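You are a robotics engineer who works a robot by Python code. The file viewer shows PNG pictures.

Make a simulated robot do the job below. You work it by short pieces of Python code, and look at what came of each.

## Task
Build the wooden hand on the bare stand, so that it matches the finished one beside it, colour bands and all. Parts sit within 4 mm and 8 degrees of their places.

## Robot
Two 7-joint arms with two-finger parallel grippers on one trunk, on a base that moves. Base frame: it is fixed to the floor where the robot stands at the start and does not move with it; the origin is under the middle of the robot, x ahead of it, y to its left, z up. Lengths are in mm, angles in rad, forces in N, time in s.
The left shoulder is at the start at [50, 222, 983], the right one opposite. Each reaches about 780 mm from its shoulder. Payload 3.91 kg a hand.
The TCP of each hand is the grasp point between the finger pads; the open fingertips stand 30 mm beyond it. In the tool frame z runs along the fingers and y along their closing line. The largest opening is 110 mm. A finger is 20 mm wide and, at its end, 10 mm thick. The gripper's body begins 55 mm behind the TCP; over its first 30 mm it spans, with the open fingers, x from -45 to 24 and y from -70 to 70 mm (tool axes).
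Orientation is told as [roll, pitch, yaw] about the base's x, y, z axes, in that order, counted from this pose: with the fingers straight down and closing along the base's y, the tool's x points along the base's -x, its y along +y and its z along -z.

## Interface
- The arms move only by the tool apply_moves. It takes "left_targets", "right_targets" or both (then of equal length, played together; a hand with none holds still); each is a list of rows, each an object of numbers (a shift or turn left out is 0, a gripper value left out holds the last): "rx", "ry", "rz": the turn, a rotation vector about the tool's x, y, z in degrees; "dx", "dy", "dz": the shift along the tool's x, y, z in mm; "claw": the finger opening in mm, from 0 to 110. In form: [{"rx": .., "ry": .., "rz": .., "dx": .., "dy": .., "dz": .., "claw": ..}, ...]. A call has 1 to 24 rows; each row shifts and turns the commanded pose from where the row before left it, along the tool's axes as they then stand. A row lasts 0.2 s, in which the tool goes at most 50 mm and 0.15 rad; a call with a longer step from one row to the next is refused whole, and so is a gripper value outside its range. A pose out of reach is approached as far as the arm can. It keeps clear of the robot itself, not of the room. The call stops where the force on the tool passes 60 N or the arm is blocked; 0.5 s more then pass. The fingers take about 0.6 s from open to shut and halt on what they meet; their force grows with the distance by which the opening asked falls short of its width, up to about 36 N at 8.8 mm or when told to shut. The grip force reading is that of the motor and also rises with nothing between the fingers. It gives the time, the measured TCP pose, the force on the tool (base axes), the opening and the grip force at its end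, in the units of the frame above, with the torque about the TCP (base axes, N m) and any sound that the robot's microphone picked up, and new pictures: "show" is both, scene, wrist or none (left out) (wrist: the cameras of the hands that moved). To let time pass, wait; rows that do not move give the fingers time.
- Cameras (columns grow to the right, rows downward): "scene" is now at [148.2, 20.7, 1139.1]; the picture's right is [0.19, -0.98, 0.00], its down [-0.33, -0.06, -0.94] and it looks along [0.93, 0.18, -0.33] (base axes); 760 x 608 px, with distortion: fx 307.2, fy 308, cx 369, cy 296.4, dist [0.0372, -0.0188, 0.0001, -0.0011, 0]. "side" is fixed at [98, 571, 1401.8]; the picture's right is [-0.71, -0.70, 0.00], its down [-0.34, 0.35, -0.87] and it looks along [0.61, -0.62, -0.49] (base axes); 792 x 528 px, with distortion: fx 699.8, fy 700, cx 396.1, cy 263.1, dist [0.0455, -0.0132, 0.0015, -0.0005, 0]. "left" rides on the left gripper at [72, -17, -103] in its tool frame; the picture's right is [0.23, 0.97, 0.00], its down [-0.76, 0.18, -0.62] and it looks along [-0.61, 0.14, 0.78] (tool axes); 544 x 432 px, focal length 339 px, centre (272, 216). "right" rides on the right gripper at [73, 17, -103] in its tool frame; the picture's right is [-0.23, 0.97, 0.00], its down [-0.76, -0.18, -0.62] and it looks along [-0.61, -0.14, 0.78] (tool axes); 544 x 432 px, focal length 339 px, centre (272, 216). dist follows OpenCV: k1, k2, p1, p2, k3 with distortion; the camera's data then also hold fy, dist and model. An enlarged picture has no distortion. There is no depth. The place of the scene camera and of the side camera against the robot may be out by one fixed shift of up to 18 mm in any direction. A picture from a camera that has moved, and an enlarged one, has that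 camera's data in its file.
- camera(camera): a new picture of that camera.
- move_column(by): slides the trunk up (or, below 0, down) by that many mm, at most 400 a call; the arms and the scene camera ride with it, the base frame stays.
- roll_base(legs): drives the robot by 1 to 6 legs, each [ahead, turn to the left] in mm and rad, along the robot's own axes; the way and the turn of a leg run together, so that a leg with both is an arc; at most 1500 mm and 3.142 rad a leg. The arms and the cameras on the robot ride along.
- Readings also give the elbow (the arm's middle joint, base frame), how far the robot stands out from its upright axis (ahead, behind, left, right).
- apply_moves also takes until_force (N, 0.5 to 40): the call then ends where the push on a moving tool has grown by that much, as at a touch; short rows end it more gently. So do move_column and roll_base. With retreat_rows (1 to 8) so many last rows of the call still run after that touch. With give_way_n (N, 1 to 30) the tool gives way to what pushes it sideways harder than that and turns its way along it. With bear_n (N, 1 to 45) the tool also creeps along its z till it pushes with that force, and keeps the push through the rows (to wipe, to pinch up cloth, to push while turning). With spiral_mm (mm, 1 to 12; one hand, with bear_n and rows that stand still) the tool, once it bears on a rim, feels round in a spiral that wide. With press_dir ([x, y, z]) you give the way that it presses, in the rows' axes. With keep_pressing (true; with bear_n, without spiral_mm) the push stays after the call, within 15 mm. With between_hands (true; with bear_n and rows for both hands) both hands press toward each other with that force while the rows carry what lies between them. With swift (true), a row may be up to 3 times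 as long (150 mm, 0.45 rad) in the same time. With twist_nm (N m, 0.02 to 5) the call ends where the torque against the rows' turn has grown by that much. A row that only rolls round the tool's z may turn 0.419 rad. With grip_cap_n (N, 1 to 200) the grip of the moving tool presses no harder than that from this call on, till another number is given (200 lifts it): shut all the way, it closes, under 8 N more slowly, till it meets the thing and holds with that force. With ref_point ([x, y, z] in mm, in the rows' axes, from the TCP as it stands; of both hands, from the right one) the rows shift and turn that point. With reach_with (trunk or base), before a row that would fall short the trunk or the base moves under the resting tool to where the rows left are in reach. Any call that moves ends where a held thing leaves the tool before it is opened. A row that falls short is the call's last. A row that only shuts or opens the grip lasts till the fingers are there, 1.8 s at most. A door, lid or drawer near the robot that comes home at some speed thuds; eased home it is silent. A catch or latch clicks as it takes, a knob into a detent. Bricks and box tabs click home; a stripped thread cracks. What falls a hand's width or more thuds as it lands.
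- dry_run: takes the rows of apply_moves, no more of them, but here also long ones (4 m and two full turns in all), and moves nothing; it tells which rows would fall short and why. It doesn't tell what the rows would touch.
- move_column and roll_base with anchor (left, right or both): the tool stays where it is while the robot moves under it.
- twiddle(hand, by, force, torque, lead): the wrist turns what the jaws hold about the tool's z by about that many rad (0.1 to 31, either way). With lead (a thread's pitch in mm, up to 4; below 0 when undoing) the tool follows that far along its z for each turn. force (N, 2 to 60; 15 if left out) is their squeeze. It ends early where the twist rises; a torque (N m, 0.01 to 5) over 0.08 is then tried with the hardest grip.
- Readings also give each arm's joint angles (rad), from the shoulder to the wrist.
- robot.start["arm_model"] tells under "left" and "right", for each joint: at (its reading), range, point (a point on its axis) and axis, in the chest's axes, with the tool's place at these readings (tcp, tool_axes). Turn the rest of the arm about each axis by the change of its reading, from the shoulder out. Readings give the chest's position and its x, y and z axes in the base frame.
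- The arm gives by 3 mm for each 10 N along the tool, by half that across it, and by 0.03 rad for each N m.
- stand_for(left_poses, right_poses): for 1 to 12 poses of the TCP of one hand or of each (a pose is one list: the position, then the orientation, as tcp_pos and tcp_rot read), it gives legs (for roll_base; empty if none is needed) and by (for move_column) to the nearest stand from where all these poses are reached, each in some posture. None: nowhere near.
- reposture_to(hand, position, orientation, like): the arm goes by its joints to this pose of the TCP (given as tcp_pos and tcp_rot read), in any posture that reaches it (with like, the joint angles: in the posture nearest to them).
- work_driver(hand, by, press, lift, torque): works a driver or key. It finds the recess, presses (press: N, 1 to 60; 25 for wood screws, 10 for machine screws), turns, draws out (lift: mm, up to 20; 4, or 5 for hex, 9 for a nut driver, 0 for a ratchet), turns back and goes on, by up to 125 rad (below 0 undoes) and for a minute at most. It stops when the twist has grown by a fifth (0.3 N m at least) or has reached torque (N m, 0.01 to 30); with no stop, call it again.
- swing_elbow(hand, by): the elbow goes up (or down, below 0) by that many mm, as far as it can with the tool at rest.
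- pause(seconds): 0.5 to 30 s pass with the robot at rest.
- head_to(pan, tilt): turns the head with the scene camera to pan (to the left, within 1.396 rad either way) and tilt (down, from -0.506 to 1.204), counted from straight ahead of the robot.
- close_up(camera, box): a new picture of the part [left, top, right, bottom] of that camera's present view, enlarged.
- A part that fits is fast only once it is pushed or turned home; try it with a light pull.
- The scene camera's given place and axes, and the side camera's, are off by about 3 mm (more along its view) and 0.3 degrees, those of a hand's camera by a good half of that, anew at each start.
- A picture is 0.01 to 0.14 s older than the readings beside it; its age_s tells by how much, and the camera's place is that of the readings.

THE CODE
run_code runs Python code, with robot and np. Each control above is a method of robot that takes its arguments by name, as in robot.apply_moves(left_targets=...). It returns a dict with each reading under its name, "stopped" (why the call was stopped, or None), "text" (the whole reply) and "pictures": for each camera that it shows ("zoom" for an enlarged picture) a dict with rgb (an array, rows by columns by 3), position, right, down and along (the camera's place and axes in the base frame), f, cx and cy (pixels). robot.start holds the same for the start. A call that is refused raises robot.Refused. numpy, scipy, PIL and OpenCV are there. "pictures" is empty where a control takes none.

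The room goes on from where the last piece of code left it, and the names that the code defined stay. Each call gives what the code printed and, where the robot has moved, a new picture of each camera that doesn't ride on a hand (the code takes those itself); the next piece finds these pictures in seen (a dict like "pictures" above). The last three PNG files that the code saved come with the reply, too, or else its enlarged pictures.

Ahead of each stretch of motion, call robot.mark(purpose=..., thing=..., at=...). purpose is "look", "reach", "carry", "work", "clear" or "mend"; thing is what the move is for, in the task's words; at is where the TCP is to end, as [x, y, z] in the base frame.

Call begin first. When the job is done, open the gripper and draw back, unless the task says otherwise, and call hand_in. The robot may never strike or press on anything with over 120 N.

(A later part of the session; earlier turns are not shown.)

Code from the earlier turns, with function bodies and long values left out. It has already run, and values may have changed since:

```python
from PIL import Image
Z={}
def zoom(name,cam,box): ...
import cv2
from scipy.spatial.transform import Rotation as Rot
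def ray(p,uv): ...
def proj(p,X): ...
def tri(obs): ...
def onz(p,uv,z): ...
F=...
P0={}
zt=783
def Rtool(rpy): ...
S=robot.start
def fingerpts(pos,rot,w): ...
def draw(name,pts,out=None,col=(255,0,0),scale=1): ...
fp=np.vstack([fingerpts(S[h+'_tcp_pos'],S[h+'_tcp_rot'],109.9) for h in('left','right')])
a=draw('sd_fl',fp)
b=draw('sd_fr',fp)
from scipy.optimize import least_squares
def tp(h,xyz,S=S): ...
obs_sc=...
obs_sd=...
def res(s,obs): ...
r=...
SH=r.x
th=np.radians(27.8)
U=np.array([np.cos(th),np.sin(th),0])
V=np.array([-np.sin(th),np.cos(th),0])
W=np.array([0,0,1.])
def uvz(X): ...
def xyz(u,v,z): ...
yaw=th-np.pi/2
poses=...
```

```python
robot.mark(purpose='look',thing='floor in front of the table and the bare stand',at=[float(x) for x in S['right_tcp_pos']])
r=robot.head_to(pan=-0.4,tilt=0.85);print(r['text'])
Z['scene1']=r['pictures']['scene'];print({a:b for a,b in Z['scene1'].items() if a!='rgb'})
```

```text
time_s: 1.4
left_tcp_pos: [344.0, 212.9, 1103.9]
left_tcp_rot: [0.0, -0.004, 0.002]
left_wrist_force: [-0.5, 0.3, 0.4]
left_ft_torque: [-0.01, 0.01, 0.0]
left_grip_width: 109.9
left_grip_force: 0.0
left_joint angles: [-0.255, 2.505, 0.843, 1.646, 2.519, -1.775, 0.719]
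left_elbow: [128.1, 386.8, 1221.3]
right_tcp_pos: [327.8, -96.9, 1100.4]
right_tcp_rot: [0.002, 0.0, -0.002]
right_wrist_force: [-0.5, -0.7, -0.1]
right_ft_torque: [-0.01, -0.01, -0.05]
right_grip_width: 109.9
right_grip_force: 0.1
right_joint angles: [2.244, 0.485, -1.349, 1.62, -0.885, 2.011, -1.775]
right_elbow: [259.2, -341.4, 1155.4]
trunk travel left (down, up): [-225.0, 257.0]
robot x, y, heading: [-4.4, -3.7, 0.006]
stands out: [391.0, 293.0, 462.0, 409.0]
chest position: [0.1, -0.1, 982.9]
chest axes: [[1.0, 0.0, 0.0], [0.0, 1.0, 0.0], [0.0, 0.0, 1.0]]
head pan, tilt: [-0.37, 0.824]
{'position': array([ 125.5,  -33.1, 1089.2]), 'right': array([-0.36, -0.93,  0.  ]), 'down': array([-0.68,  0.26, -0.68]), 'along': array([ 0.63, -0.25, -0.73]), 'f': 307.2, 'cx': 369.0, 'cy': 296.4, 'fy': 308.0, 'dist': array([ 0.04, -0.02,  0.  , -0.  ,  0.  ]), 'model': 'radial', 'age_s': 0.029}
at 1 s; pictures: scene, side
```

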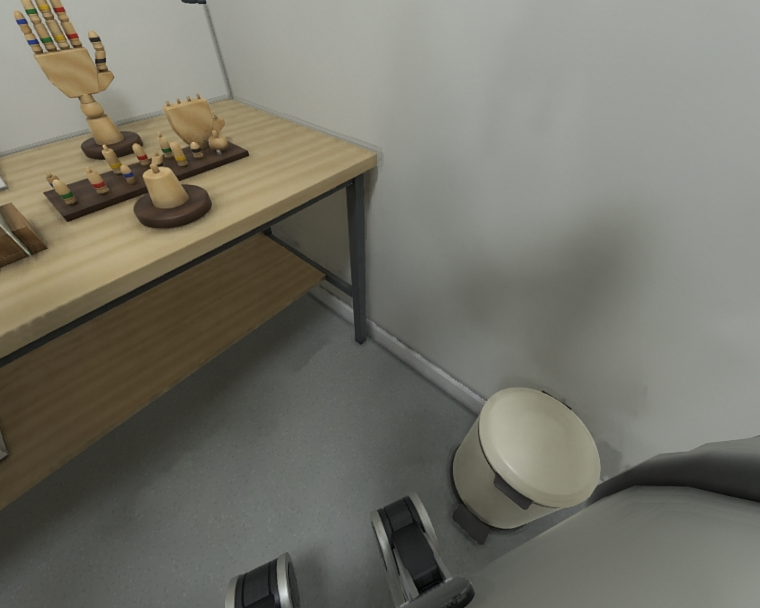

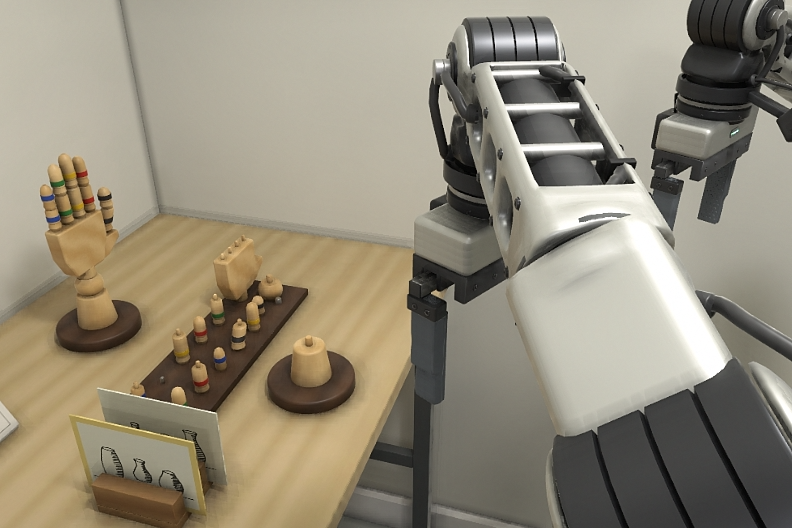

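```python
from scipy.spatial.transform import Slerp
ST=dict(r)
def upd(r):
    global ST
    for k,v in r.items():
        if k not in('pictures',): ST[k]=v
    return r
def pose(h='right'): return np.array(ST[h+'_tcp_pos'],float),Rtool(ST[h+'_tcp_rot'])
def rpy(R): return Rot.from_matrix(R@np.diag([-1.,1,-1])).as_euler('xyz')
def Ryaw(y): return Rtool([0,0,y])
def rounded(pts,rad):
    pts=[np.array(p,float) for p in pts];out=[pts[0]];idx=[0]
    for i in range(1,len(pts)-1):
        a,b,c=pts[i-1:i+2];ra=rad[i-1] if hasattr(rad,'__len__') else rad
        la,lc=np.linalg.norm(b-a),np.linalg.norm(c-b)
        r1=min(ra,la*(.5 if i>1 else .9));r2=min(ra,lc*(.5 if i<len(pts)-2 else .9))
        p0=b+(a-b)/la*r1;p2=b+(c-b)/lc*r2
        for j,t in enumerate(np.linspace(0,1,11)):
            out.append((1-t)**2*p0+2*t*(1-t)*b+t*t*p2)
            if j==5: idx.append(len(out)-1)
    out.append(pts[-1]);idx.append(len(out)-1)
    out=np.array(out);s=np.r_[0,np.cumsum(np.linalg.norm(np.diff(out,axis=0),axis=1))]
    return out,s,s[idx]
def plan(p0,R0,wps,R1=None,claw=None,n=None,rad=30,vmax=42,turn=(0,1),clawspan=(0,1),c0=None,ease=.3):
    """rows along a rounded path; turn/clawspan are fractions of the time"""
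    out,s,sw=rounded([p0]+list(wps),rad);L=s[-1]
    if R1 is None: R1=R0
    rv=Rot.from_matrix(R0.T@R1).as_rotvec();ang=np.linalg.norm(rv)
    if n is None: n=int(max(2,np.ceil(L/vmax/(1-ease)),np.ceil(ang/.14/(1-.15)/(turn[1]-turn[0]))))
    def prof(t,e):
        t=np.clip(t,0,1)
        if e<=0: return t
        return np.where(t<e,t*t/(2*e),np.where(t>1-e,(1-e)-(1-t)**2/(2*e),t-e/2))/(1-e)
    t=np.arange(n+1)/n;ss=prof(t,ease)*L
    P=np.stack([np.interp(ss,s,out[:,i]) for i in range(3)],1)
    f=prof((t-turn[0])/(turn[1]-turn[0]),.15)
    Rs=[R0@Rot.from_rotvec(rv*x).as_matrix() for x in f]
    rows=[]
    for k in range(n):
        d=Rs[k].T@(P[k+1]-P[k]);w=np.degrees(Rot.from_matrix(Rs[k].T@Rs[k+1]).as_rotvec())
        row=dict(dx=float(d[0]),dy=float(d[1]),dz=float(d[2]),rx=float(w[0]),ry=float(w[1]),rz=float(w[2]))
        if claw is not None:
            if c0 is None: row['claw']=float(claw)
            else: row['claw']=float(c0+(claw-c0)*np.clip((t[k+1]-clawspan[0])/(clawspan[1]-clawspan[0]),0,1))
        rows.append(row)
    return rows,P,Rs
pl,Rl=pose('left')
rowsL,_,_=plan(pl,Rl,[[300,440,830]])
print(len(rowsL));d=robot.dry_run(left_targets=rowsL);print(d['text']);print(d.keys())
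p=Z['scene1']
for n,uv,z in[('pedal',(482,543),20),('pedal2',(452,515),20),('wheelR',(395,497),120),('wheelL',(262,560),120)]:
    print(n,onz(p,uv,z)+SH)
print('shelf',uvz(tri([('scene0',(481,467)),('scene1',(327,277))])[0]+SH))
o,d=ray(Z['scene0'],(481,467));print(uvz(o+d*(590-o@U)/(d@U)))
```

```text
13
every row is in reach
dict_keys(['stopped', 'text', 'every row is in reach', 'pictures'])
pedal [  86.61 -356.49   15.6 ]
pedal2 [ 168.84 -313.78   15.6 ]
wheelR [ 252.   -167.46  115.6 ]
wheelL [252.27 178.75 115.6 ]
shelf [ 729.14 -599.86  316.28]
[ 590.   -460.49  525.8 ]
at 1 s; pictures: scene, side
```

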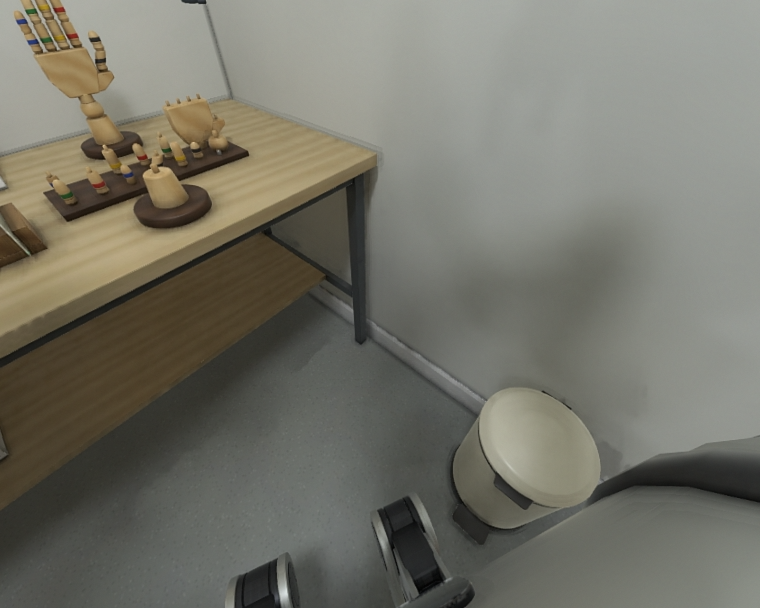

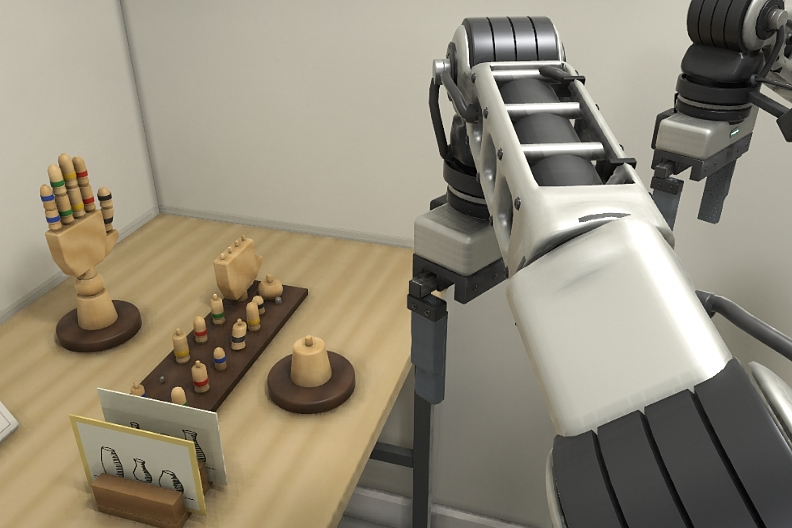

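```python
AM=robot.start['arm_model']
def fk(h,q):
    m=AM[h];T=np.eye(4);pts=[]
    for i in range(7):
        a=np.array(m['axis'][i]);a=a/np.linalg.norm(a);p=np.array(m['point'][i])
        pts.append(T[:3,:3]@p+T[:3,3])
        Ri=Rot.from_rotvec(a*(q[i]-m['at'][i])).as_matrix();Ti=np.eye(4);Ti[:3,:3]=Ri;Ti[:3,3]=p-Ri@p
        T=T@Ti
    return T[:3,:3]@np.array(m['tcp'])+T[:3,3],T[:3,:3]@np.array(m['tool_axes']).T,np.array(pts)
def ik(h,p,R,q0,elbow=None,we=.02):
    rg=np.array(AM[h]['range'])
    def f(q):
        pp,RR,pts=fk(h,q);o=list(pp-p)+list(300*Rot.from_matrix(R.T@RR).as_rotvec())
        o+=list(we*(pts[3]-elbow)) if elbow is not None else list(.5*(q-q0))
        return o
    s=least_squares(f,np.clip(q0,rg[:,0]+.051,rg[:,1]-.051),bounds=(rg[:,0]+.05,rg[:,1]-.05))
    pp,RR,pts=fk(h,s.x);return s.x,np.linalg.norm(pp-p),pts
ql=np.array(ST['left_joint angles'])
for tgt in([300,440,830],[330,420,800],[250,450,780]):
  for el in([60,500,-60],[50,480,40]):
    q,e,pts=ik('left',np.array(tgt)-[0,0,983],Rl,ql,elbow=np.array(el));print(tgt,q,round(e,1),pts[3])
# right arm at the planned stand
qr=np.array(ST['right_joint angles'])
for nm,(u,v,z) in dict(ball=(820,-421,835),palm=(866,-400,880),blueL=(861,-125,840),stand=(672,-240,890),top=(672,-240,1100)).items():
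    t=np.array([u-320,v+30,z-1143.]);q,e,pts=ik('right',t,Ryaw(-np.pi/2),qr,elbow=np.array([250,-480,-30]));print(nm,q,round(e,1),pts[3])
```

```text
[300, 440, 830] [-0.36  1.3   0.67  2.07  1.48 -1.95  0.35] 0.0 [ 40.75 512.08 -69.46]
[300, 440, 830] [-1.1   1.41  1.28  2.07  1.59 -1.76  0.36] 0.0 [ 27.06 519.   -17.89]
[330, 420, 800] [-0.07  1.35  0.25  2.03  1.44 -1.82  0.41] 0.0 [ 64.98 513.51 -62.1 ]
[330, 420, 800] [-1.1   1.53  1.14  2.03  1.57 -1.61  0.43] 0.0 [ 58.77 520.26  -4.89]
[250, 450, 780] [-0.89  1.14  1.03  2.19  1.41 -1.8   0.25] 0.0 [-27.91 499.69 -76.59]
[250, 450, 780] [-1.1   1.18  1.18  2.19  1.46 -1.7   0.26] 0.0 [-31.78 504.61 -49.96]
ball [ 1.44  0.97 -1.78  1.27 -1.55  1.25 -1.26] 0.0 [ 233.48 -455.77  -27.88]
palm [ 1.42  0.82 -1.57  1.08 -1.61  1.43 -1.3 ] 0.0 [ 265.67 -425.8   -32.14]
blueL [ 1.37  0.29 -1.62  1.1  -1.69  1.39 -0.74] 0.1 [ 334.71 -289.63  -58.21]
stand [ 1.44  1.02 -1.65  2.17 -1.74  1.45 -0.4 ] 0.0 [ 221.77 -464.84  -24.83]
top [ 1.7   0.93 -1.19  2.06 -1.25  1.96 -0.37] 0.0 [ 239.63 -450.17   32.67]
at 1 s; pictures: none, as the robot has not moved
```

```python
def brief(r,h='right'):
    upd(r)
    p,R=pose(h)
    print('t',r.get('time_s'),'stop:',r.get('stopped'),'| uvz',uvz(p),'rpy',np.degrees(ST[h+'_tcp_rot']),'F',uvz(ST[h+'_wrist_force']),'T',ST[h+'_ft_torque'],'w',ST[h+'_grip_width'],ST[h+'_grip_force'],'q',ST[h+'_joint angles'],'chest',ST['chest position'])
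    extra=[l for l in r['text'].split('\n') if not l.startswith(('time_s','left_','right_','trunk','robot x','stands','chest','head pan'))]
    if extra: print('   ',extra)
    return r
def mark(pu,th_,at): robot.mark(purpose=pu,thing=th_,at=[float(x) for x in at])
mark('reach','wrist ball (trunk to working height)',pose()[0]+[0,0,160])
brief(robot.move_column(by=160))
mark('clear','idle left arm, out of the way of the work',[320,420,965])
brief(robot.reposture_to(hand='left',position=[320,420,965],orientation=[0,0,0],like=[-0.2,1.3,0.4,2.05,1.44,-1.82,0.4]),'left')
print(ST['left_elbow'],ST['stands out'],ST['robot x, y, heading'])
```

```text
t 3.9 stop: None | uvz [ 243.88 -238.35 1260.9 ] rpy [ 0.11  0.   -0.11] F [-0.45 -0.21  0.  ] T [-0.01, 0.01, -0.02] w 109.9 0.0 q [2.244, 0.483, -1.347, 1.618, -0.883, 2.012, -1.775] chest [-0.4, -0.2, 1141.1]
t 6.5 stop: None | uvz [478.92 222.86 964.5 ] rpy [0.17 0.11 0.17] F [ 0.   0.  -0.1] T [0.02, 0.03, 0.01] w 109.9 0.1 q [-0.279, 1.389, 0.431, 2.065, 1.484, -1.785, 0.424] chest [-0.0, -0.6, 1143.8]
[55.4, 514.4, 1095.8] [372.0, 293.0, 581.0, 410.0] [-4.4, -3.7, 0.006]
at 7 s; pictures: scene, side
```

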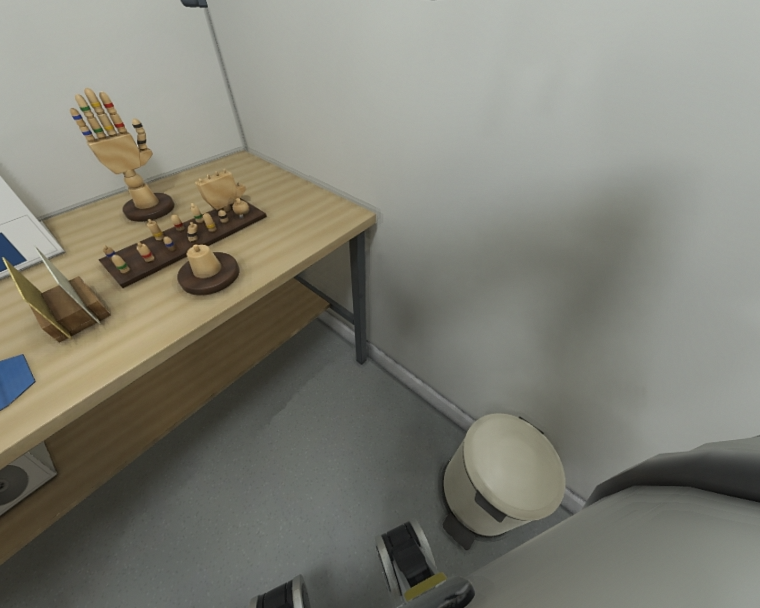

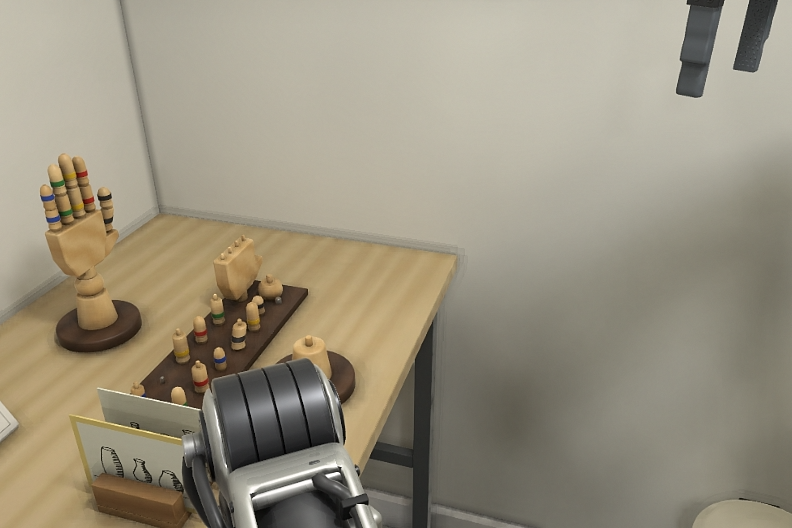

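```python
for uv in[(41,381),(0,413)]: print(uvz(onz('scene0',uv,781)+SH))
for uv in [(15,308),(37,362)]:
    o,d=ray(Z['scene0'],uv)
    for u in (700,750,800): print(uv,uvz(o+d*(u-o@U)/(d@U)+SH))
im=Image.fromarray(Z['scene0']['rgb'][210:460,0:140]).resize((560,1000),Image.LANCZOS);im.save('a.png')
p=robot.camera(camera='left')['pictures']['left'];Image.fromarray(p['rgb']).save('b.png')
```

```text
[814.07 404.4  776.6 ]
[720.01 412.34 776.6 ]
(15, 308) [689.01 316.88 966.08]
(15, 308) [739.01 349.99 951.01]
(15, 308) [789.01 383.1  935.93]
(37, 362) [689.01 316.28 875.79]
(37, 362) [739.01 349.34 852.64]
(37, 362) [789.01 382.4  829.49]
at 7 s; pictures: a.png, b.png
```

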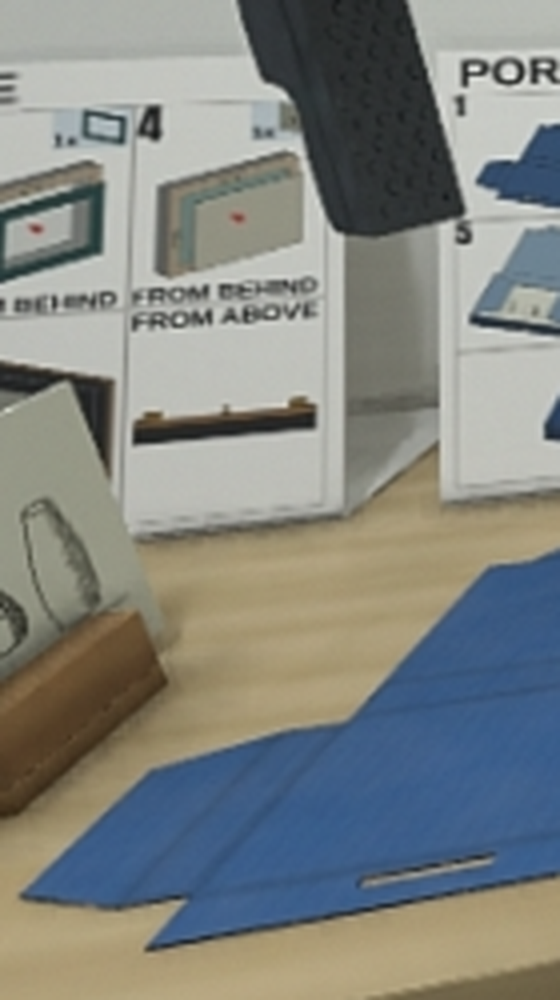

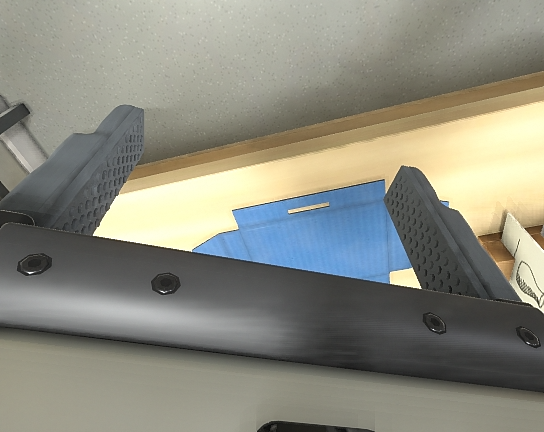

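```python
print(uvz(onz(p,(508,211),917)))
mark('reach','wrist ball (drive up to the table)',xyz(320+328,-30-97,1260))
r=brief(robot.roll_base(legs=[[130,0.485],[192,0]]))
print(ST['robot x, y, heading'],ST['chest axes'],uvz(ST['chest position']),uvz(ST['left_tcp_pos']))
```

```text
[553.02 341.51 917.  ]
t 9.8 stop: None | uvz [ 644.08 -127.06 1260.3 ] rpy [ 0.17  0.   27.85] F [-0.17  0.32  0.9 ] T [0.02, -0.01, 0.04] w 109.9 0.1 q [2.241, 0.487, -1.347, 1.625, -0.885, 2.009, -1.772] chest [294.8, 120.3, 1144.1]
[296.3, 119.2, 0.485] [[0.8842, 0.4671, -0.0001], [-0.4671, 0.8842, 0.0], [0.0001, 0.0001, 1.0]] [ 316.88  -31.08 1144.1 ] [636.42 388.87 964.  ]
at 10 s; pictures: scene, side
```

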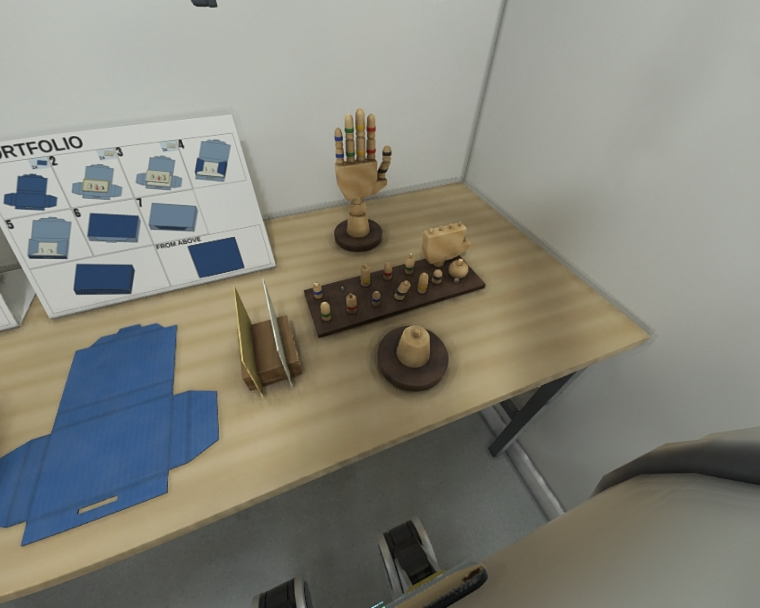

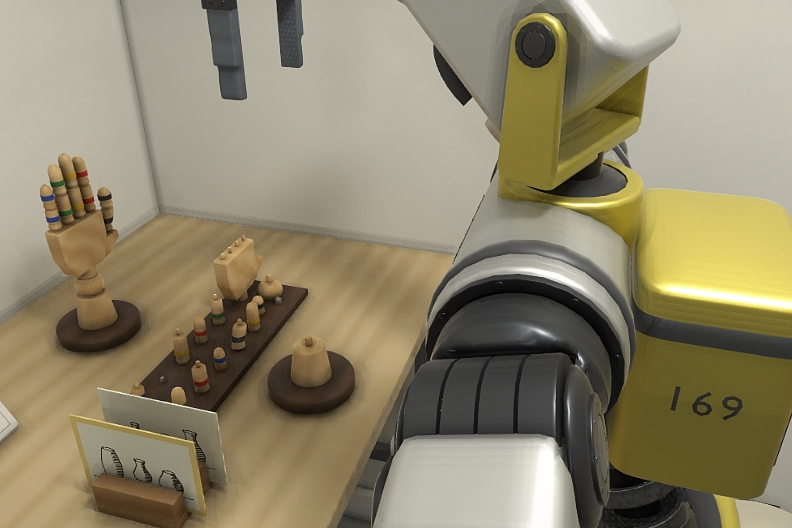

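```python
Z['scene2']=seen['scene']
def zoom(name,cam,box,save=True):
    p=robot.close_up(camera=cam,box=[float(b) for b in box])['pictures']['zoom'];Z[name]=p
    if save: Image.fromarray(p['rgb']).save(name+'.png')
    return p
zoom('c_model','scene',[310,103,420,203]);zoom('c_palm','scene',[395,213,495,298]);zoom('c_tray','scene',[300,250,425,335]);
print(uvz(Z['c_model']['position']))
```

```text
[ 442.45  -63.93 1250.4 ]
at 10 s; pictures: c_model.png, c_palm.png, c_tray.png
```

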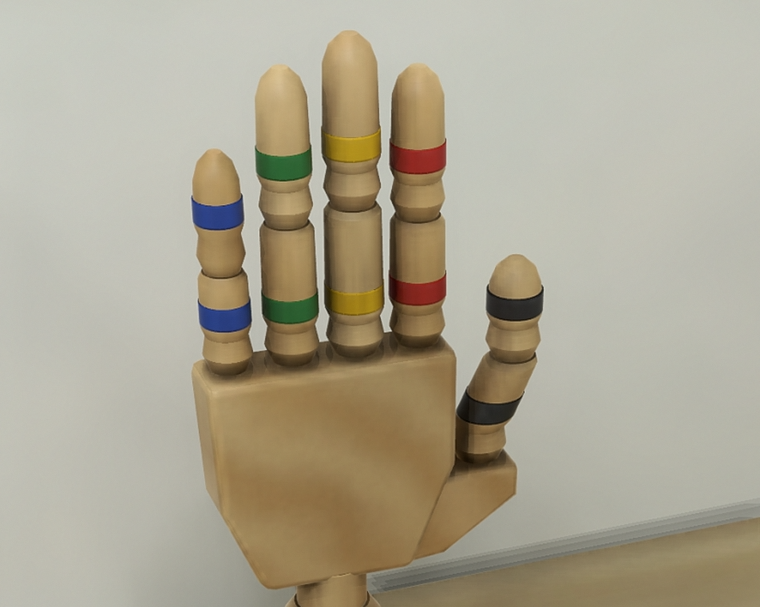

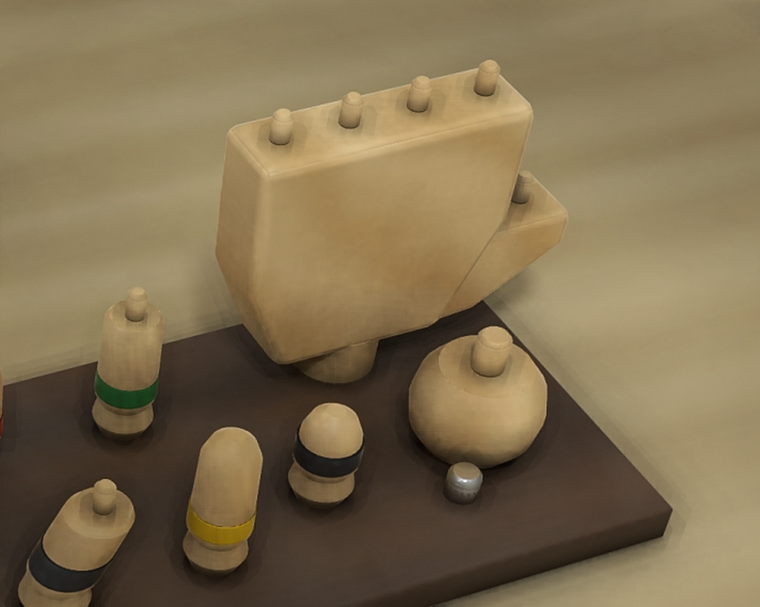

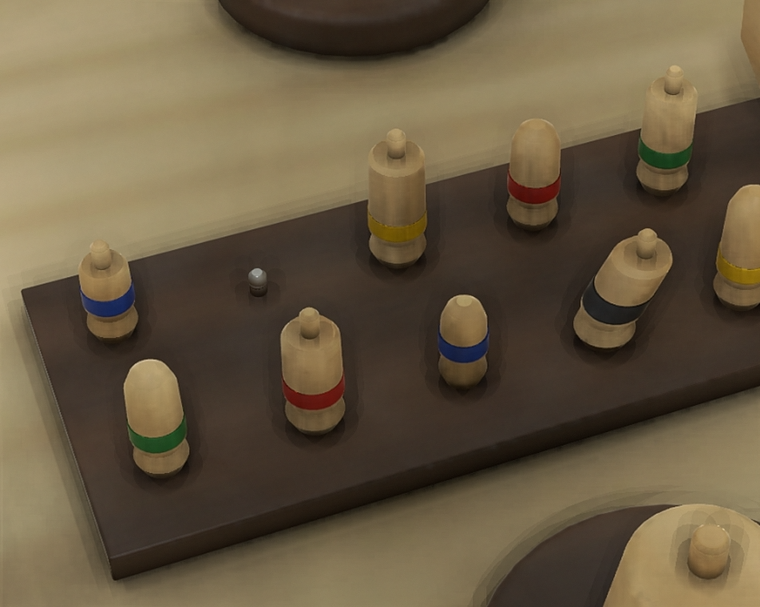

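```python
def sheet(cam,pts,names,half=9,cell=240,cols=6,out='a.png',store=None,pre=None):
    """enlarged cut-outs about given points (raw camera frame); each cell is a pinhole picture of its own"""
    full=robot.camera(camera=cam)['pictures'][cam];cells=[]
    for X,nm in zip(pts,names):
        c=proj(full,X)[0];H,Wd=full['rgb'].shape[:2];bw,bh=Wd/12,H/12
        z=robot.close_up(camera=cam,box=[float(np.clip(c[0]-bw,0,Wd-2)),float(np.clip(c[1]-bh,0,H-2)),float(np.clip(c[0]+bw,2,Wd)),float(np.clip(c[1]+bh,2,H))])['pictures']['zoom']
        q=proj(z,X)[0];depth=(X-z['position'])@z['along'];s=cell/(2*half*z['f']/depth)
        M=np.array([[s,0,cell/2-s*q[0]],[0,s,cell/2-s*q[1]]])
        im=cv2.warpAffine(z['rgb'],M,(cell,cell),flags=cv2.INTER_CUBIC)
        pc=dict(z);pc.update(rgb=im.copy(),f=z['f']*s,cx=z['cx']*s+M[0,2],cy=z['cy']*s+M[1,2])
        if store: Z[store+nm]=pc
        im=im.copy()
        for t in range(0,cell,20):
            cv2.line(im,(t,0),(t,5 if t%60 else 10),(255,255,255),1);cv2.line(im,(0,t),(5 if t%60 else 10,t),(255,255,255),1)
        cv2.drawMarker(im,(cell//2,cell//2),(255,0,0),cv2.MARKER_CROSS,11,1)
        cv2.putText(im,nm,(14,cell-6),0,.45,(255,255,255),1);cells.append(im)
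    while len(cells)%cols: cells.append(np.zeros_like(cells[0]))
    Image.fromarray(np.vstack([np.hstack(cells[i:i+cols]) for i in range(0,len(cells),cols)])).save(out)
F2={'p1':('c_palm',(282,114)),'p2':('c_palm',(352,98)),'p3':('c_palm',(421,82)),'p4':('c_palm',(489,66)),'ball':('c_palm',(494,336)),'greenL':('c_palm',(137,294)),'blackL':('c_palm',(105,486)),'yellowT':('c_palm',(233,436)),'blackT':('c_palm',(334,412)),'spare1':('c_palm',(465,472)),
'blueL':('c_tray',(99,246)),'yellowL':('c_tray',(396,134)),'redL':('c_tray',(309,313)),'greenT':('c_tray',(149,367)),'blueT':('c_tray',(463,301)),'redT':('c_tray',(537,125)),'stand':('c_tray',(711,535)),
'm_blue':('c_model',(213,153)),'m_green':('c_model',(279,68)),'m_yel':('c_model',(349,34)),'m_red':('c_model',(418,67)),'m_black':('c_model',(516,259))}
P1={}
for k in F:
    X,e=tri(F[k]+[F2[k]]);P1[k]=X;print(k,uvz(X+SH),e)
names=list(F)
sheet('scene',[P1[k] for k in names],names,out='a.png',store='A_')
sheet('side',[P1[k] for k in names],names,out='b.png',store='B_')
```

```text
stand [ 671.59 -239.17  859.54] [0.91, 1.5, 0.68]
ball [ 819.33 -420.87  828.44] [0.75, 1.21, 0.48]
p1 [ 866.47 -367.52  887.54] [0.73, 0.98, 0.29]
p2 [ 866.04 -389.41  887.53] [0.72, 0.86, 0.17]
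p3 [ 866.48 -411.96  887.09] [0.56, 0.74, 0.17]
p4 [ 866.18 -433.89  887.24] [0.75, 0.79, 0.15]
greenL [ 861.02 -325.18  840.46] [0.68, 1.17, 0.5]
blackL [ 801.2  -286.86  831.68] [0.86, 1.45, 0.61]
yellowL [ 861.11 -224.97  843.77] [1.04, 1.39, 0.47]
redL [ 801.24 -174.44  838.11] [1.14, 1.59, 0.52]
blueL [ 860.38 -124.39  829.61] [1.24, 1.75, 0.73]
greenT [ 801.1  -124.69  833.95] [0.98, 1.32, 0.6]
blueT [ 800.62 -224.3   824.98] [0.84, 1.26, 0.58]
redT [ 859.86 -274.51  832.98] [0.72, 0.95, 0.25]
yellowT [ 800.57 -324.65  837.43] [0.59, 0.95, 0.47]
blackT [ 814.32 -366.67  821.03] [0.33, 0.93, 0.65]
spare1 [ 798.96 -405.62  797.45] [0.98, 1.42, 0.52]
m_blue [1035.38 -238.01 1032.25] [1.06, 0.72, 0.86]
m_green [1034.61 -259.72 1053.44] [0.75, 0.36, 0.71]
m_yel [1034.6  -282.47 1060.08] [0.94, 0.51, 0.91]
m_red [1032.16 -303.55 1049.57] [1.14, 0.67, 0.74]
m_black [1032.23 -339.02  988.16] [0.88, 0.71, 0.29]
at 10 s; pictures: a.png, b.png
```

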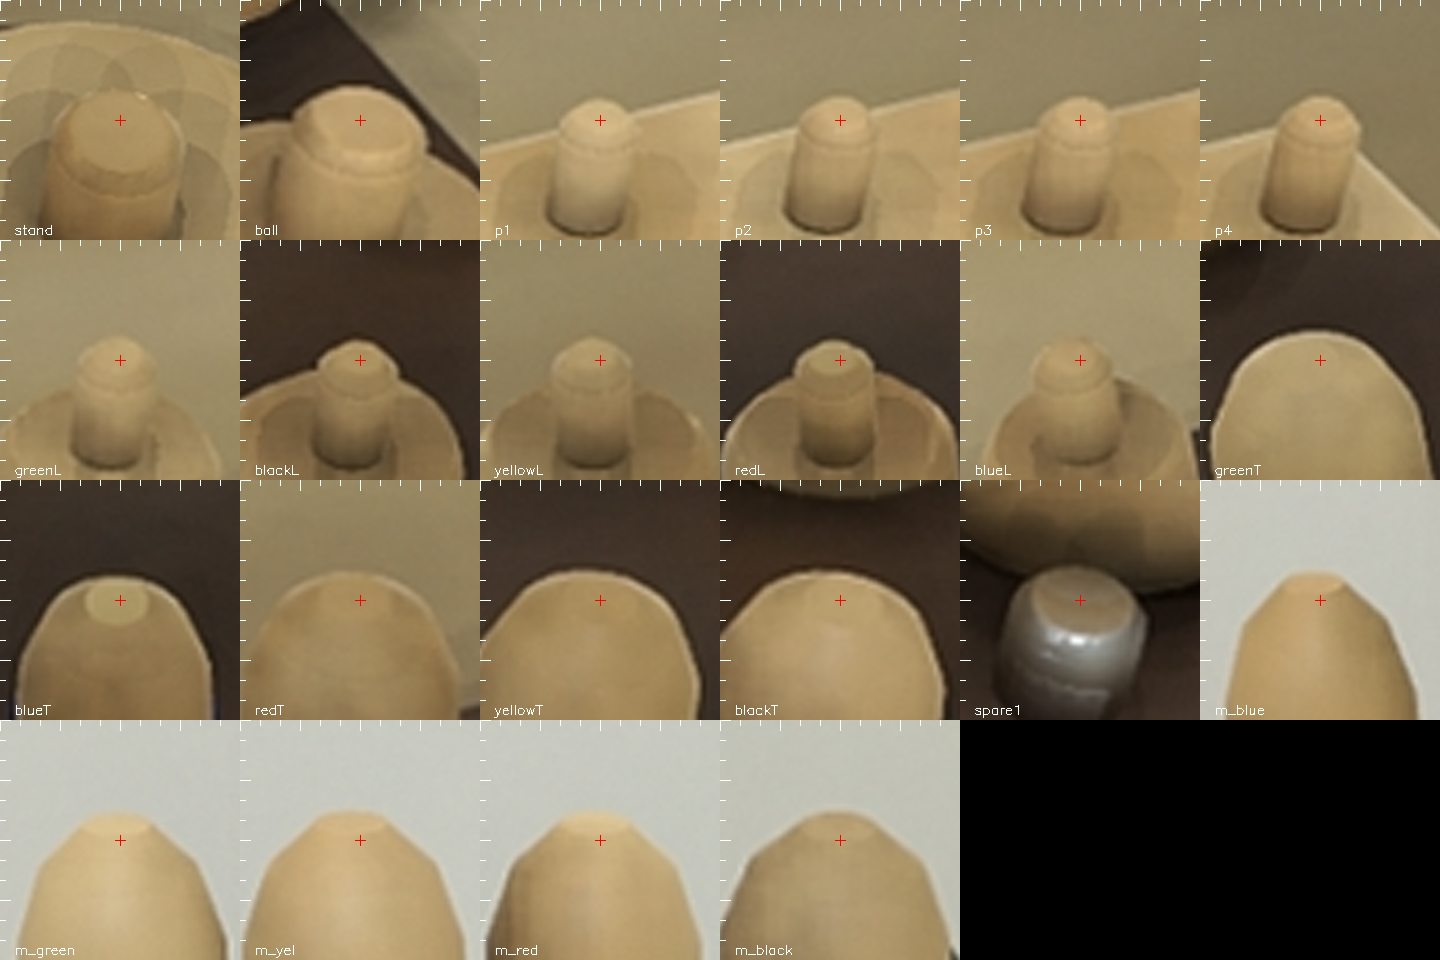

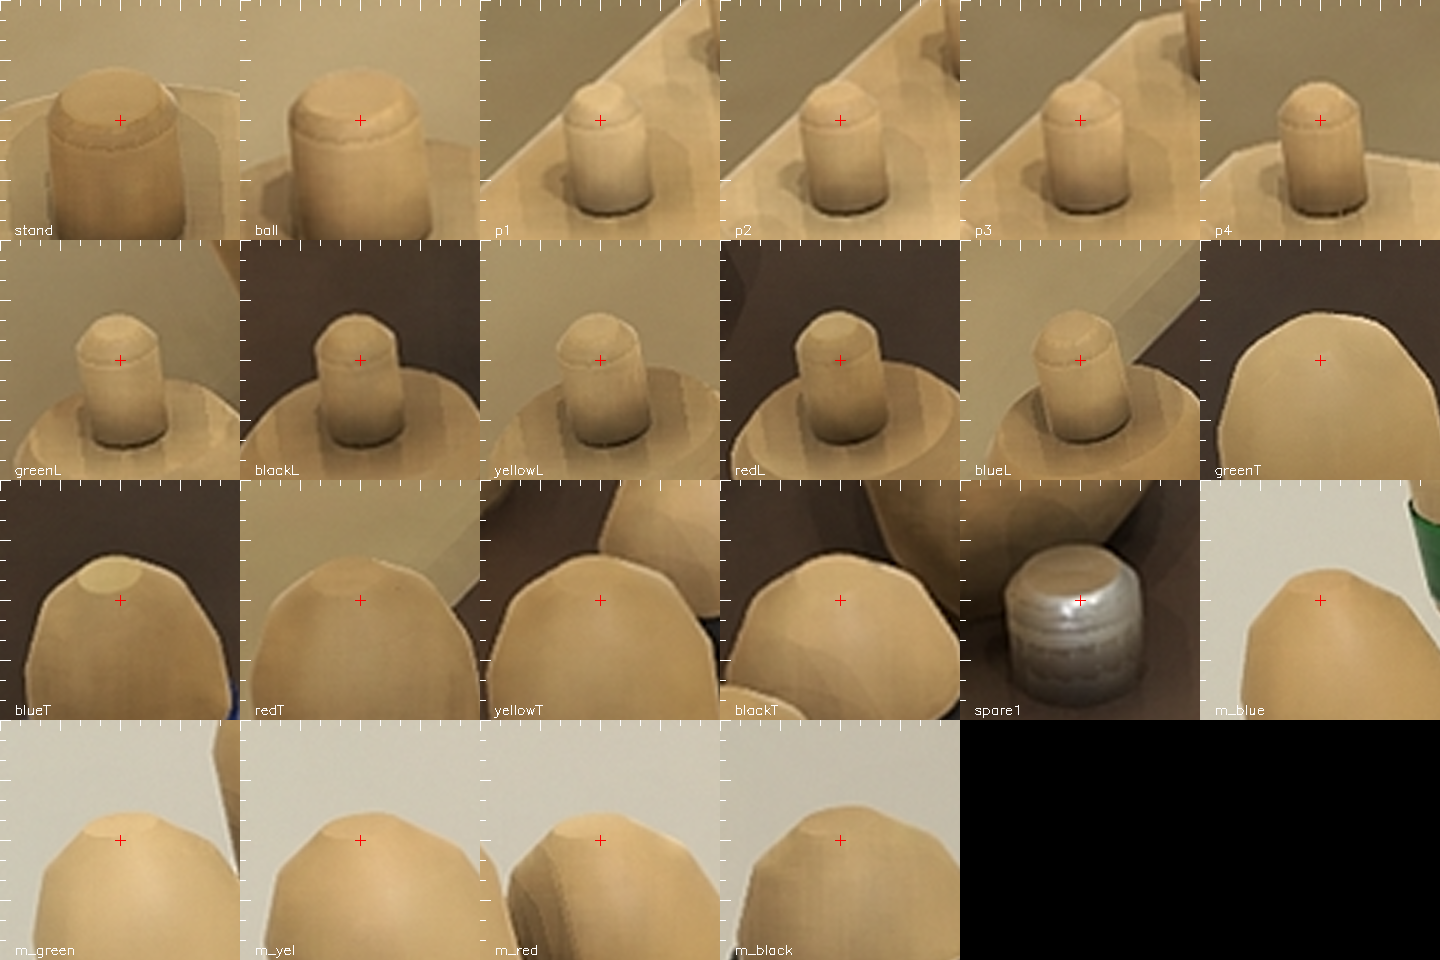

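```python
A=[(117,131),(361,117),(600,117),(840,114),(1079,113),(1322,112),(118,355),(358,357),(593,356),(833,358),(1073,356),(1316,360),(117,602),(355,596),(594,599),(836,599),(1079,598),(1315,583),(116,825),(354,823),(595,824),(837,828)]
B=[(112,95),(352,96),(601,96),(838,94),(1080,93),(1319,95),(116,327),(354,328),(596,327),(836,325),(1072,325),(1318,334),(109,576),(346,578),(590,576),(830,574),(1072,571),(1310,583),(119,826),(358,827),(589,826),(838,822)]
OBS=[]  # (camera, picture name, uv, point name or fixed point, sigma mm)
for nm,a,b in zip(names,A,B):
    OBS.append(('scene','A_'+nm,(a[0]%240,a[1]%240),nm,.2));OBS.append(('side','B_'+nm,(b[0]%240,b[1]%240),nm,.2))
for n,uv,X in obs_sc: OBS.append(('scene',n,uv,X,.8))
for n,uv,X in obs_sd: OBS.append(('side',n,uv,X,.8))
def tcp_pt(xyz_,h='right'):
    p,R=pose(h);return p+R@np.array(xyz_,float)
corn=[(x,y,30) for y in(-55,55) for x in(-10,10)]
cp=[tcp_pt(c) for c in corn];cn=['x%d y%d'%c[:2] for c in corn]
sheet('side',[c-SH for c in cp],cn,half=14,cell=300,cols=4,out='a.png',store='C_')
sheet('right',cp,cn,half=14,cell=300,cols=4,out='b.png',store='D_')
Image.fromarray(np.vstack([np.array(Image.open('a.png')),np.array(Image.open('b.png'))])).save('a.png')
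Image.fromarray(robot.camera(camera='right')['pictures']['right']['rgb']).save('b.png')
```

```text
at 10 s; pictures: a.png, b.png
```

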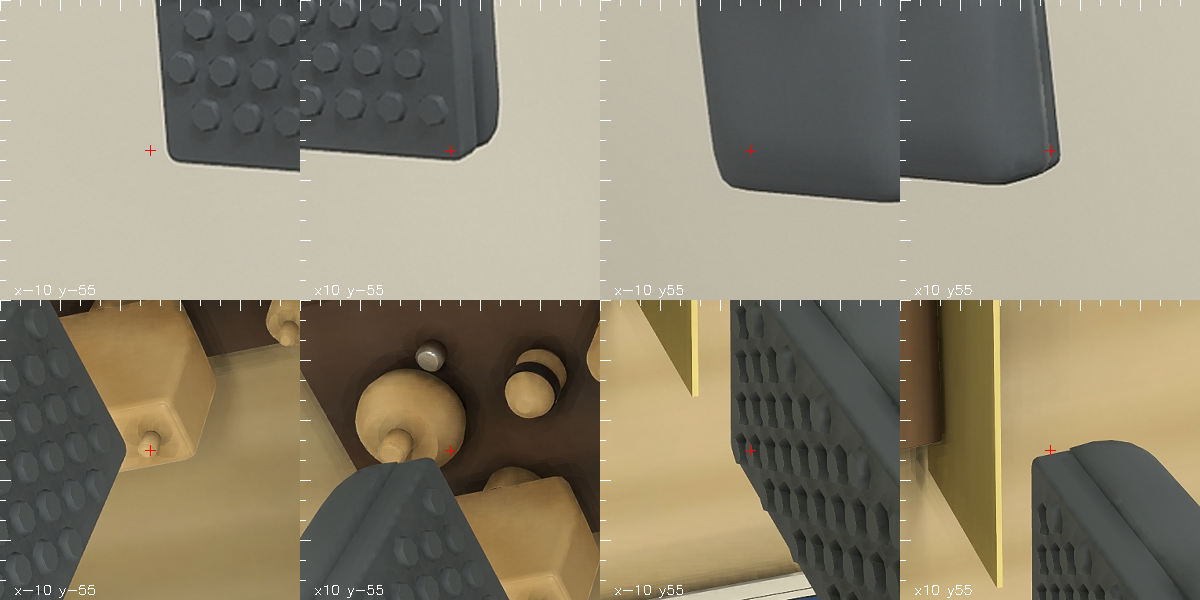

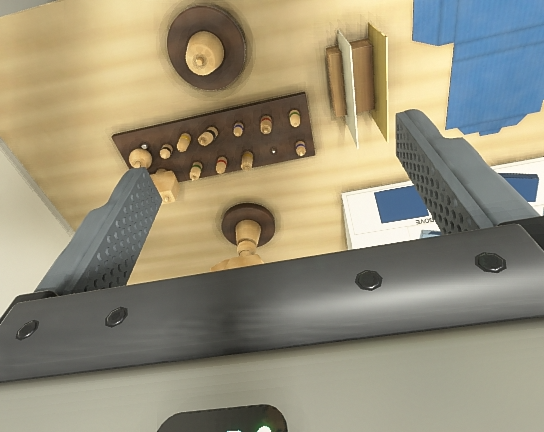

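```python
PP=pose()
FING=[('side','C_x-10 y-55',(167,160),(-1,-1),PP,109.9),('side','C_x10 y-55',(160,159),(1,-1),PP,109.9),('side','C_x10 y55',(160,162),(1,1),PP,109.9),
('right','D_x-10 y-55',(127,148),(-1,-1),PP,109.9),('right','D_x10 y-55',(134,156),(1,-1),PP,109.9),('right','D_x-10 y55',(133,160),(-1,1),PP,109.9),('right','D_x10 y55',(133,158),(1,1),PP,109.9)]
n2=['stand','ball','greenL','blackL','yellowL','redL','blueL','greenT','blueT','redT','yellowT','blackT','spare1']
sheet('right',[P1[k]+SH+[0,0,1] for k in n2],n2,half=11,out='a.png',store='E_')
```

```text
at 10 s; pictures: a.png
```

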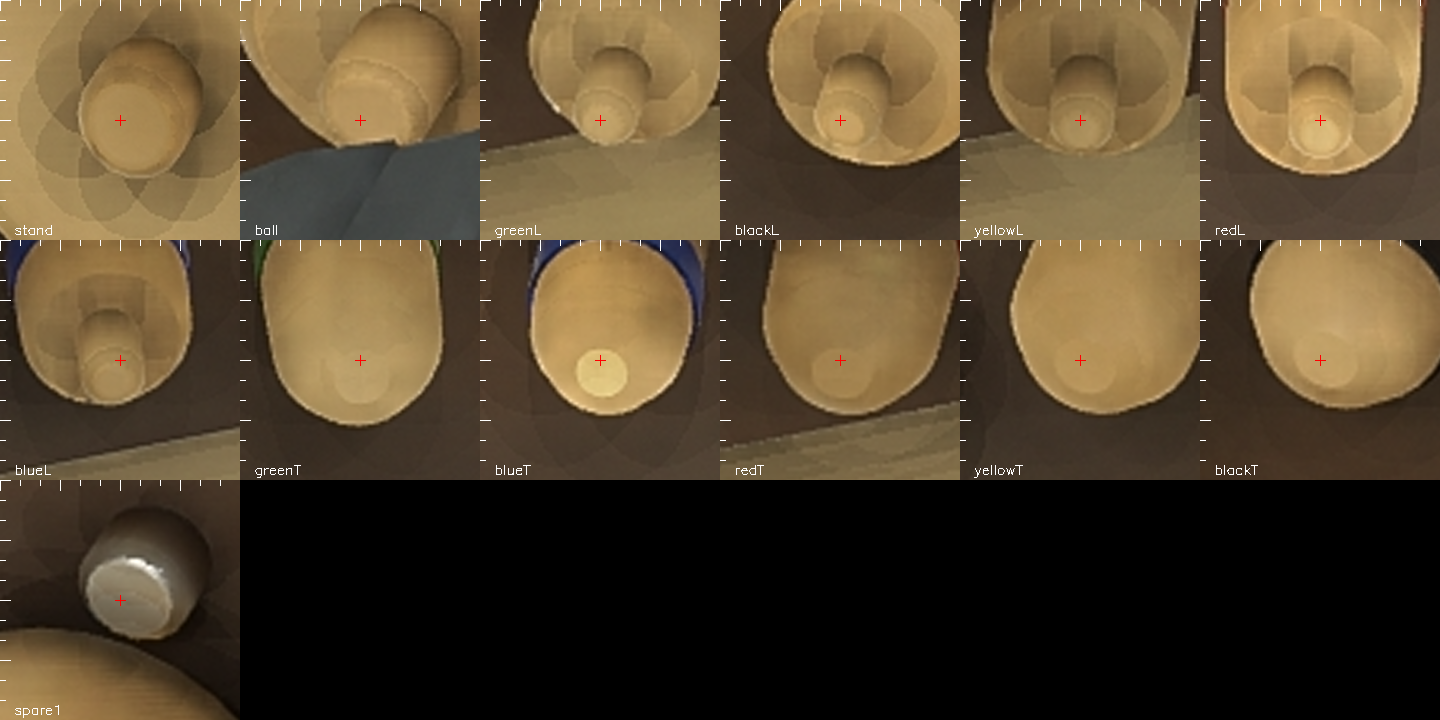

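```python
E=[(126,126),(365,117),(603,123),(843,127),(1081,130),(1319,135),(112,378),(361,378),(602,373),(841,371),(1085,366),(1329,362),(130,602)]
for nm,a in zip(n2,E): OBS.append(('right','E_'+nm,(a[0]%240,a[1]%240),nm,.25))
OBS=[o for o in OBS if isinstance(o[3],str)]
S0={h:(np.array(S[h+'_tcp_pos']),Rtool(S[h+'_tcp_rot'])) for h in('left','right')}
FING+=[('scene','sc_fl',(120,375),(1,1),S0['left'],109.9),('scene','sc_fl',(204,355),(-1,1),S0['left'],109.9),('scene','sc_fl',(595,400),(1,-1),S0['left'],109.9),('scene','sc_fr',(459,502),(1,1),S0['right'],109.9),
('side','sd_fl',(470,419),(1,1),S0['left'],109.9),('side','sd_fr',(444,423),(-1,-1),S0['right'],109.9),('side','sd_fr',(549,456),(1,-1),S0['right'],109.9)]
CAL=dict(s=SH.copy(),scene=np.zeros(6),side=np.zeros(6),right=np.zeros(6),fg=np.array([10,0.,30]))
def corr(p,cam,C=None,extra=None):
    C=C or CAL
    Rc=np.stack([p['right'],p['down'],p['along']],1);u_,_,v_=np.linalg.svd(Rc);Rc=u_@v_
    e=C[cam] if extra is None else C[cam]+extra
    pos=p['position']+Rc@e[:3]+(C['s'] if cam in('scene','side') else 0)
    Rn=Rc@Rot.from_rotvec(np.radians(e[3:])).as_matrix()
    q=dict(p);q.update(position=pos,right=Rn[:,0],down=Rn[:,1],along=Rn[:,2]);return q
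def lat(p,uv,X):
    c,d=ray(p,uv);w=X-c;w=w-d*(w@d);return np.array([w@p['right'],w@p['down']])
PT={k:P1[k]+SH for k in P1}
def bundle(verbose=True):
    global CAL,PT
    pn=sorted({o[3] for o in OBS});keys=sorted({(o[0],tuple(np.round(Z[o[1]]['position'],1))) for o in OBS+FING if o[0]!='side'})
    def unpack(x):
        C=dict(s=x[:3],scene=x[3:9],side=x[9:15],right=x[15:21],fg=x[21:24]);n=24
        ex={k:x[n+6*i:n+6*i+6] for i,k in enumerate(keys)};n+=6*len(keys)
        return C,ex,{k:x[n+3*i:n+3*i+3] for i,k in enumerate(pn)}
    def f(x,rep=False):
        C,ex,P=unpack(x);o=list(C['s']/10)
        for c,(st,sr) in dict(scene=(2,.2),side=(2,.2),right=(1.2,.12)).items(): o+=list(C[c][:3]/np.array([st,st,st*1.5]))+list(C[c][3:]/sr)
        o+=list((C['fg']-[10,0,30])/.7)
        for k in keys: o+=list(ex[k][:3]/.3)+list(ex[k][3:]/.06)
        for cam,n,uv,nm,sg in OBS:
            e=lat(corr(Z[n],cam,C,ex.get((cam,tuple(np.round(Z[n]['position'],1))))),uv,P[nm]);o+=list(e/sg)
            if rep and np.abs(e).max()>2*sg: print('  big',n,e)
        for cam,n,uv,sg_,(p,R),w in FING:
            X=p+R@np.array([sg_[0]*C['fg'][0],sg_[1]*(w/2+C['fg'][1]),C['fg'][2]])
            e=lat(corr(Z[n],cam,C,ex.get((cam,tuple(np.round(Z[n]['position'],1))))),uv,X);o+=list(e/(.3 if cam=='right' else .6))
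            if rep and np.abs(e).max()>.8: print('  big finger',n,e)
        return np.array(o)
    x0=np.r_[CAL['s'],CAL['scene'],CAL['side'],CAL['right'],CAL['fg'],np.zeros(6*len(keys)),np.concatenate([PT[k] for k in pn])]
    s=least_squares(f,x0,x_scale='jac',max_nfev=12);C,ex,P=unpack(s.x);CAL=C;PT.update(P)
    if verbose:
        print('cost',s.cost,len(s.fun)-len(x0));f(s.x,True);print(CAL)
    return ex
bundle()
for k in names: print(k,uvz(PT[k]))
```

```text
cost 17.71659377489729 76
{'s': array([-6.09, -5.08, -4.07]), 'scene': array([0.63, 0.44, 0.17, 0.  , 0.03, 0.14]), 'side': array([ 1.3 ,  0.1 , -3.99, -0.05,  0.12,  0.08]), 'right': array([ 1.6 , -0.45, -0.96, -0.05, -0.  , -0.04]), 'fg': array([ 9.77,  0.5 , 29.99])}
stand [ 671.92 -236.92  862.16]
ball [ 818.67 -417.85  831.74]
p1 [ 865.21 -364.77  890.84]
p2 [ 864.84 -386.47  891.03]
p3 [ 864.57 -408.18  891.2 ]
p4 [ 864.53 -430.39  891.01]
greenL [ 860.3  -322.69  844.27]
blackL [ 801.17 -284.73  835.1 ]
yellowL [ 861.2  -223.22  847.11]
redL [ 801.83 -173.02  841.26]
blueL [ 861.75 -123.6   832.12]
greenT [ 802.31 -123.64  836.03]
blueT [ 801.76 -222.97  826.9 ]
redT [ 861.07 -273.15  834.91]
yellowT [ 800.79 -322.29  840.23]
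blackT [ 814.   -363.72  824.38]
spare1 [ 798.38 -402.33  801.28]
m_blue [1037.74 -238.05 1033.73]
m_green [1035.75 -259.43 1055.05]
m_yel [1035.43 -281.84 1061.81]
m_red [1034.07 -303.34 1051.  ]
m_black [1032.46 -338.07  990.17]
at 10 s; pictures: none, as the robot has not moved
```

```python
def camof(n):
    p=Z[n];
    if np.allclose(p['position'],[98,571,1401.8],atol=.2): return 'side'
    return p.get('cam','scene')
def C_(n,cam=None): return corr(Z[n],cam or camof(n))
def ctri(obs): 
    X,e=tri([(C_(n),uv) for n,uv in obs]);return uvz(X),e
print('tray FR',ctri([('sc_tray2',(692,402)),('sd_tray2',(671,308)),('c_palm',(671,510))]))
print('tray FRbot',ctri([('sc_tray2',(691,431)),('sd_tray2',(671,341)),('c_palm',(664,535))]))
print('tray FL',ctri([('sc_tray1',(86,476)),('c_tray',(111,557))]))
print('thumb peg',ctri([('sc_tray2',(565,165)),('c_palm',(526,176))]))
print('p1 base',ctri([('A_p1',(105,207)),('B_p1',(129,193))]))
print('p4 base',ctri([('A_p4',(103,206)),('B_p4',(126,195))]))
print('palm top corners',ctri([('c_palm',(229,130)),('sd_tray2',(179,166))]),ctri([('c_palm',(268,176)),('sd_tray2',(249,179))]),ctri([('c_palm',(533,107)),('sd_tray2',(386,50))]))
def ring(c,r,n=24): 
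    a=np.linspace(0,2*np.pi,n,endpoint=False);return np.array(c)+r*np.stack([np.cos(a),np.sin(a),0*a],1)
def dots(p,pts,col=(255,0,0),im=None):
    im=p['rgb'].copy() if im is None else im
    for q in proj(p,pts):
        if np.all(np.abs(q)<5000): cv2.circle(im,(int(round(q[0]*4)),int(round(q[1]*4))),4,col,-1,cv2.LINE_AA,2)
    return im
def sph_sil(p,c,r):
    d=c-p['position'];d/=np.linalg.norm(d);a=np.cross(d,W);a/=np.linalg.norm(a);b=np.cross(d,a);t=np.linspace(0,6.28,40)
    return c+r*(np.outer(np.cos(t),a)+np.outer(np.sin(t),b))
ims=[]
for n in('c_palm','sd_tray2','sc_tray2'):
    p=C_(n);b=PT['ball']
    im=dots(p,sph_sil(p,b-[0,0,25],19));im=dots(p,ring(b-[0,0,11],5),(0,0,255),im);im=dots(p,ring(b-[0,0,11],12),(0,0,255),im)
    q=proj(p,b-[0,0,20])[0].astype(int);ims.append(cv2.resize(im[q[1]-100:q[1]+100,q[0]-100:q[0]+100],(500,500),interpolation=cv2.INTER_CUBIC))
Image.fromarray(np.hstack(ims)).save('a.png')
```

```text
tray FR (array([ 770.75, -457.99,  790.1 ]), [0.37, 0.52, 0.25])
tray FRbot (array([ 772.16, -459.76,  777.52]), [0.3, 0.44, 0.47])
tray FL (array([775.5 , -99.04, 788.11]), [0.06, 0.06])
thumb peg (array([ 865.98, -455.84,  844.07]), [0.29, 0.29])
p1 base (array([ 866.24, -365.75,  881.77]), [0.11, 0.11])
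p4 base (array([ 866.01, -432.32,  881.3 ]), [0.07, 0.07])
palm top corners (array([ 876.11, -355.58,  880.26]), [0.2, 0.2]) (array([ 853.72, -355.78,  879.57]), [0.01, 0.01]) (array([ 852.29, -439.66,  881.07]), [0.64, 0.64])
at 10 s; pictures: a.png
```

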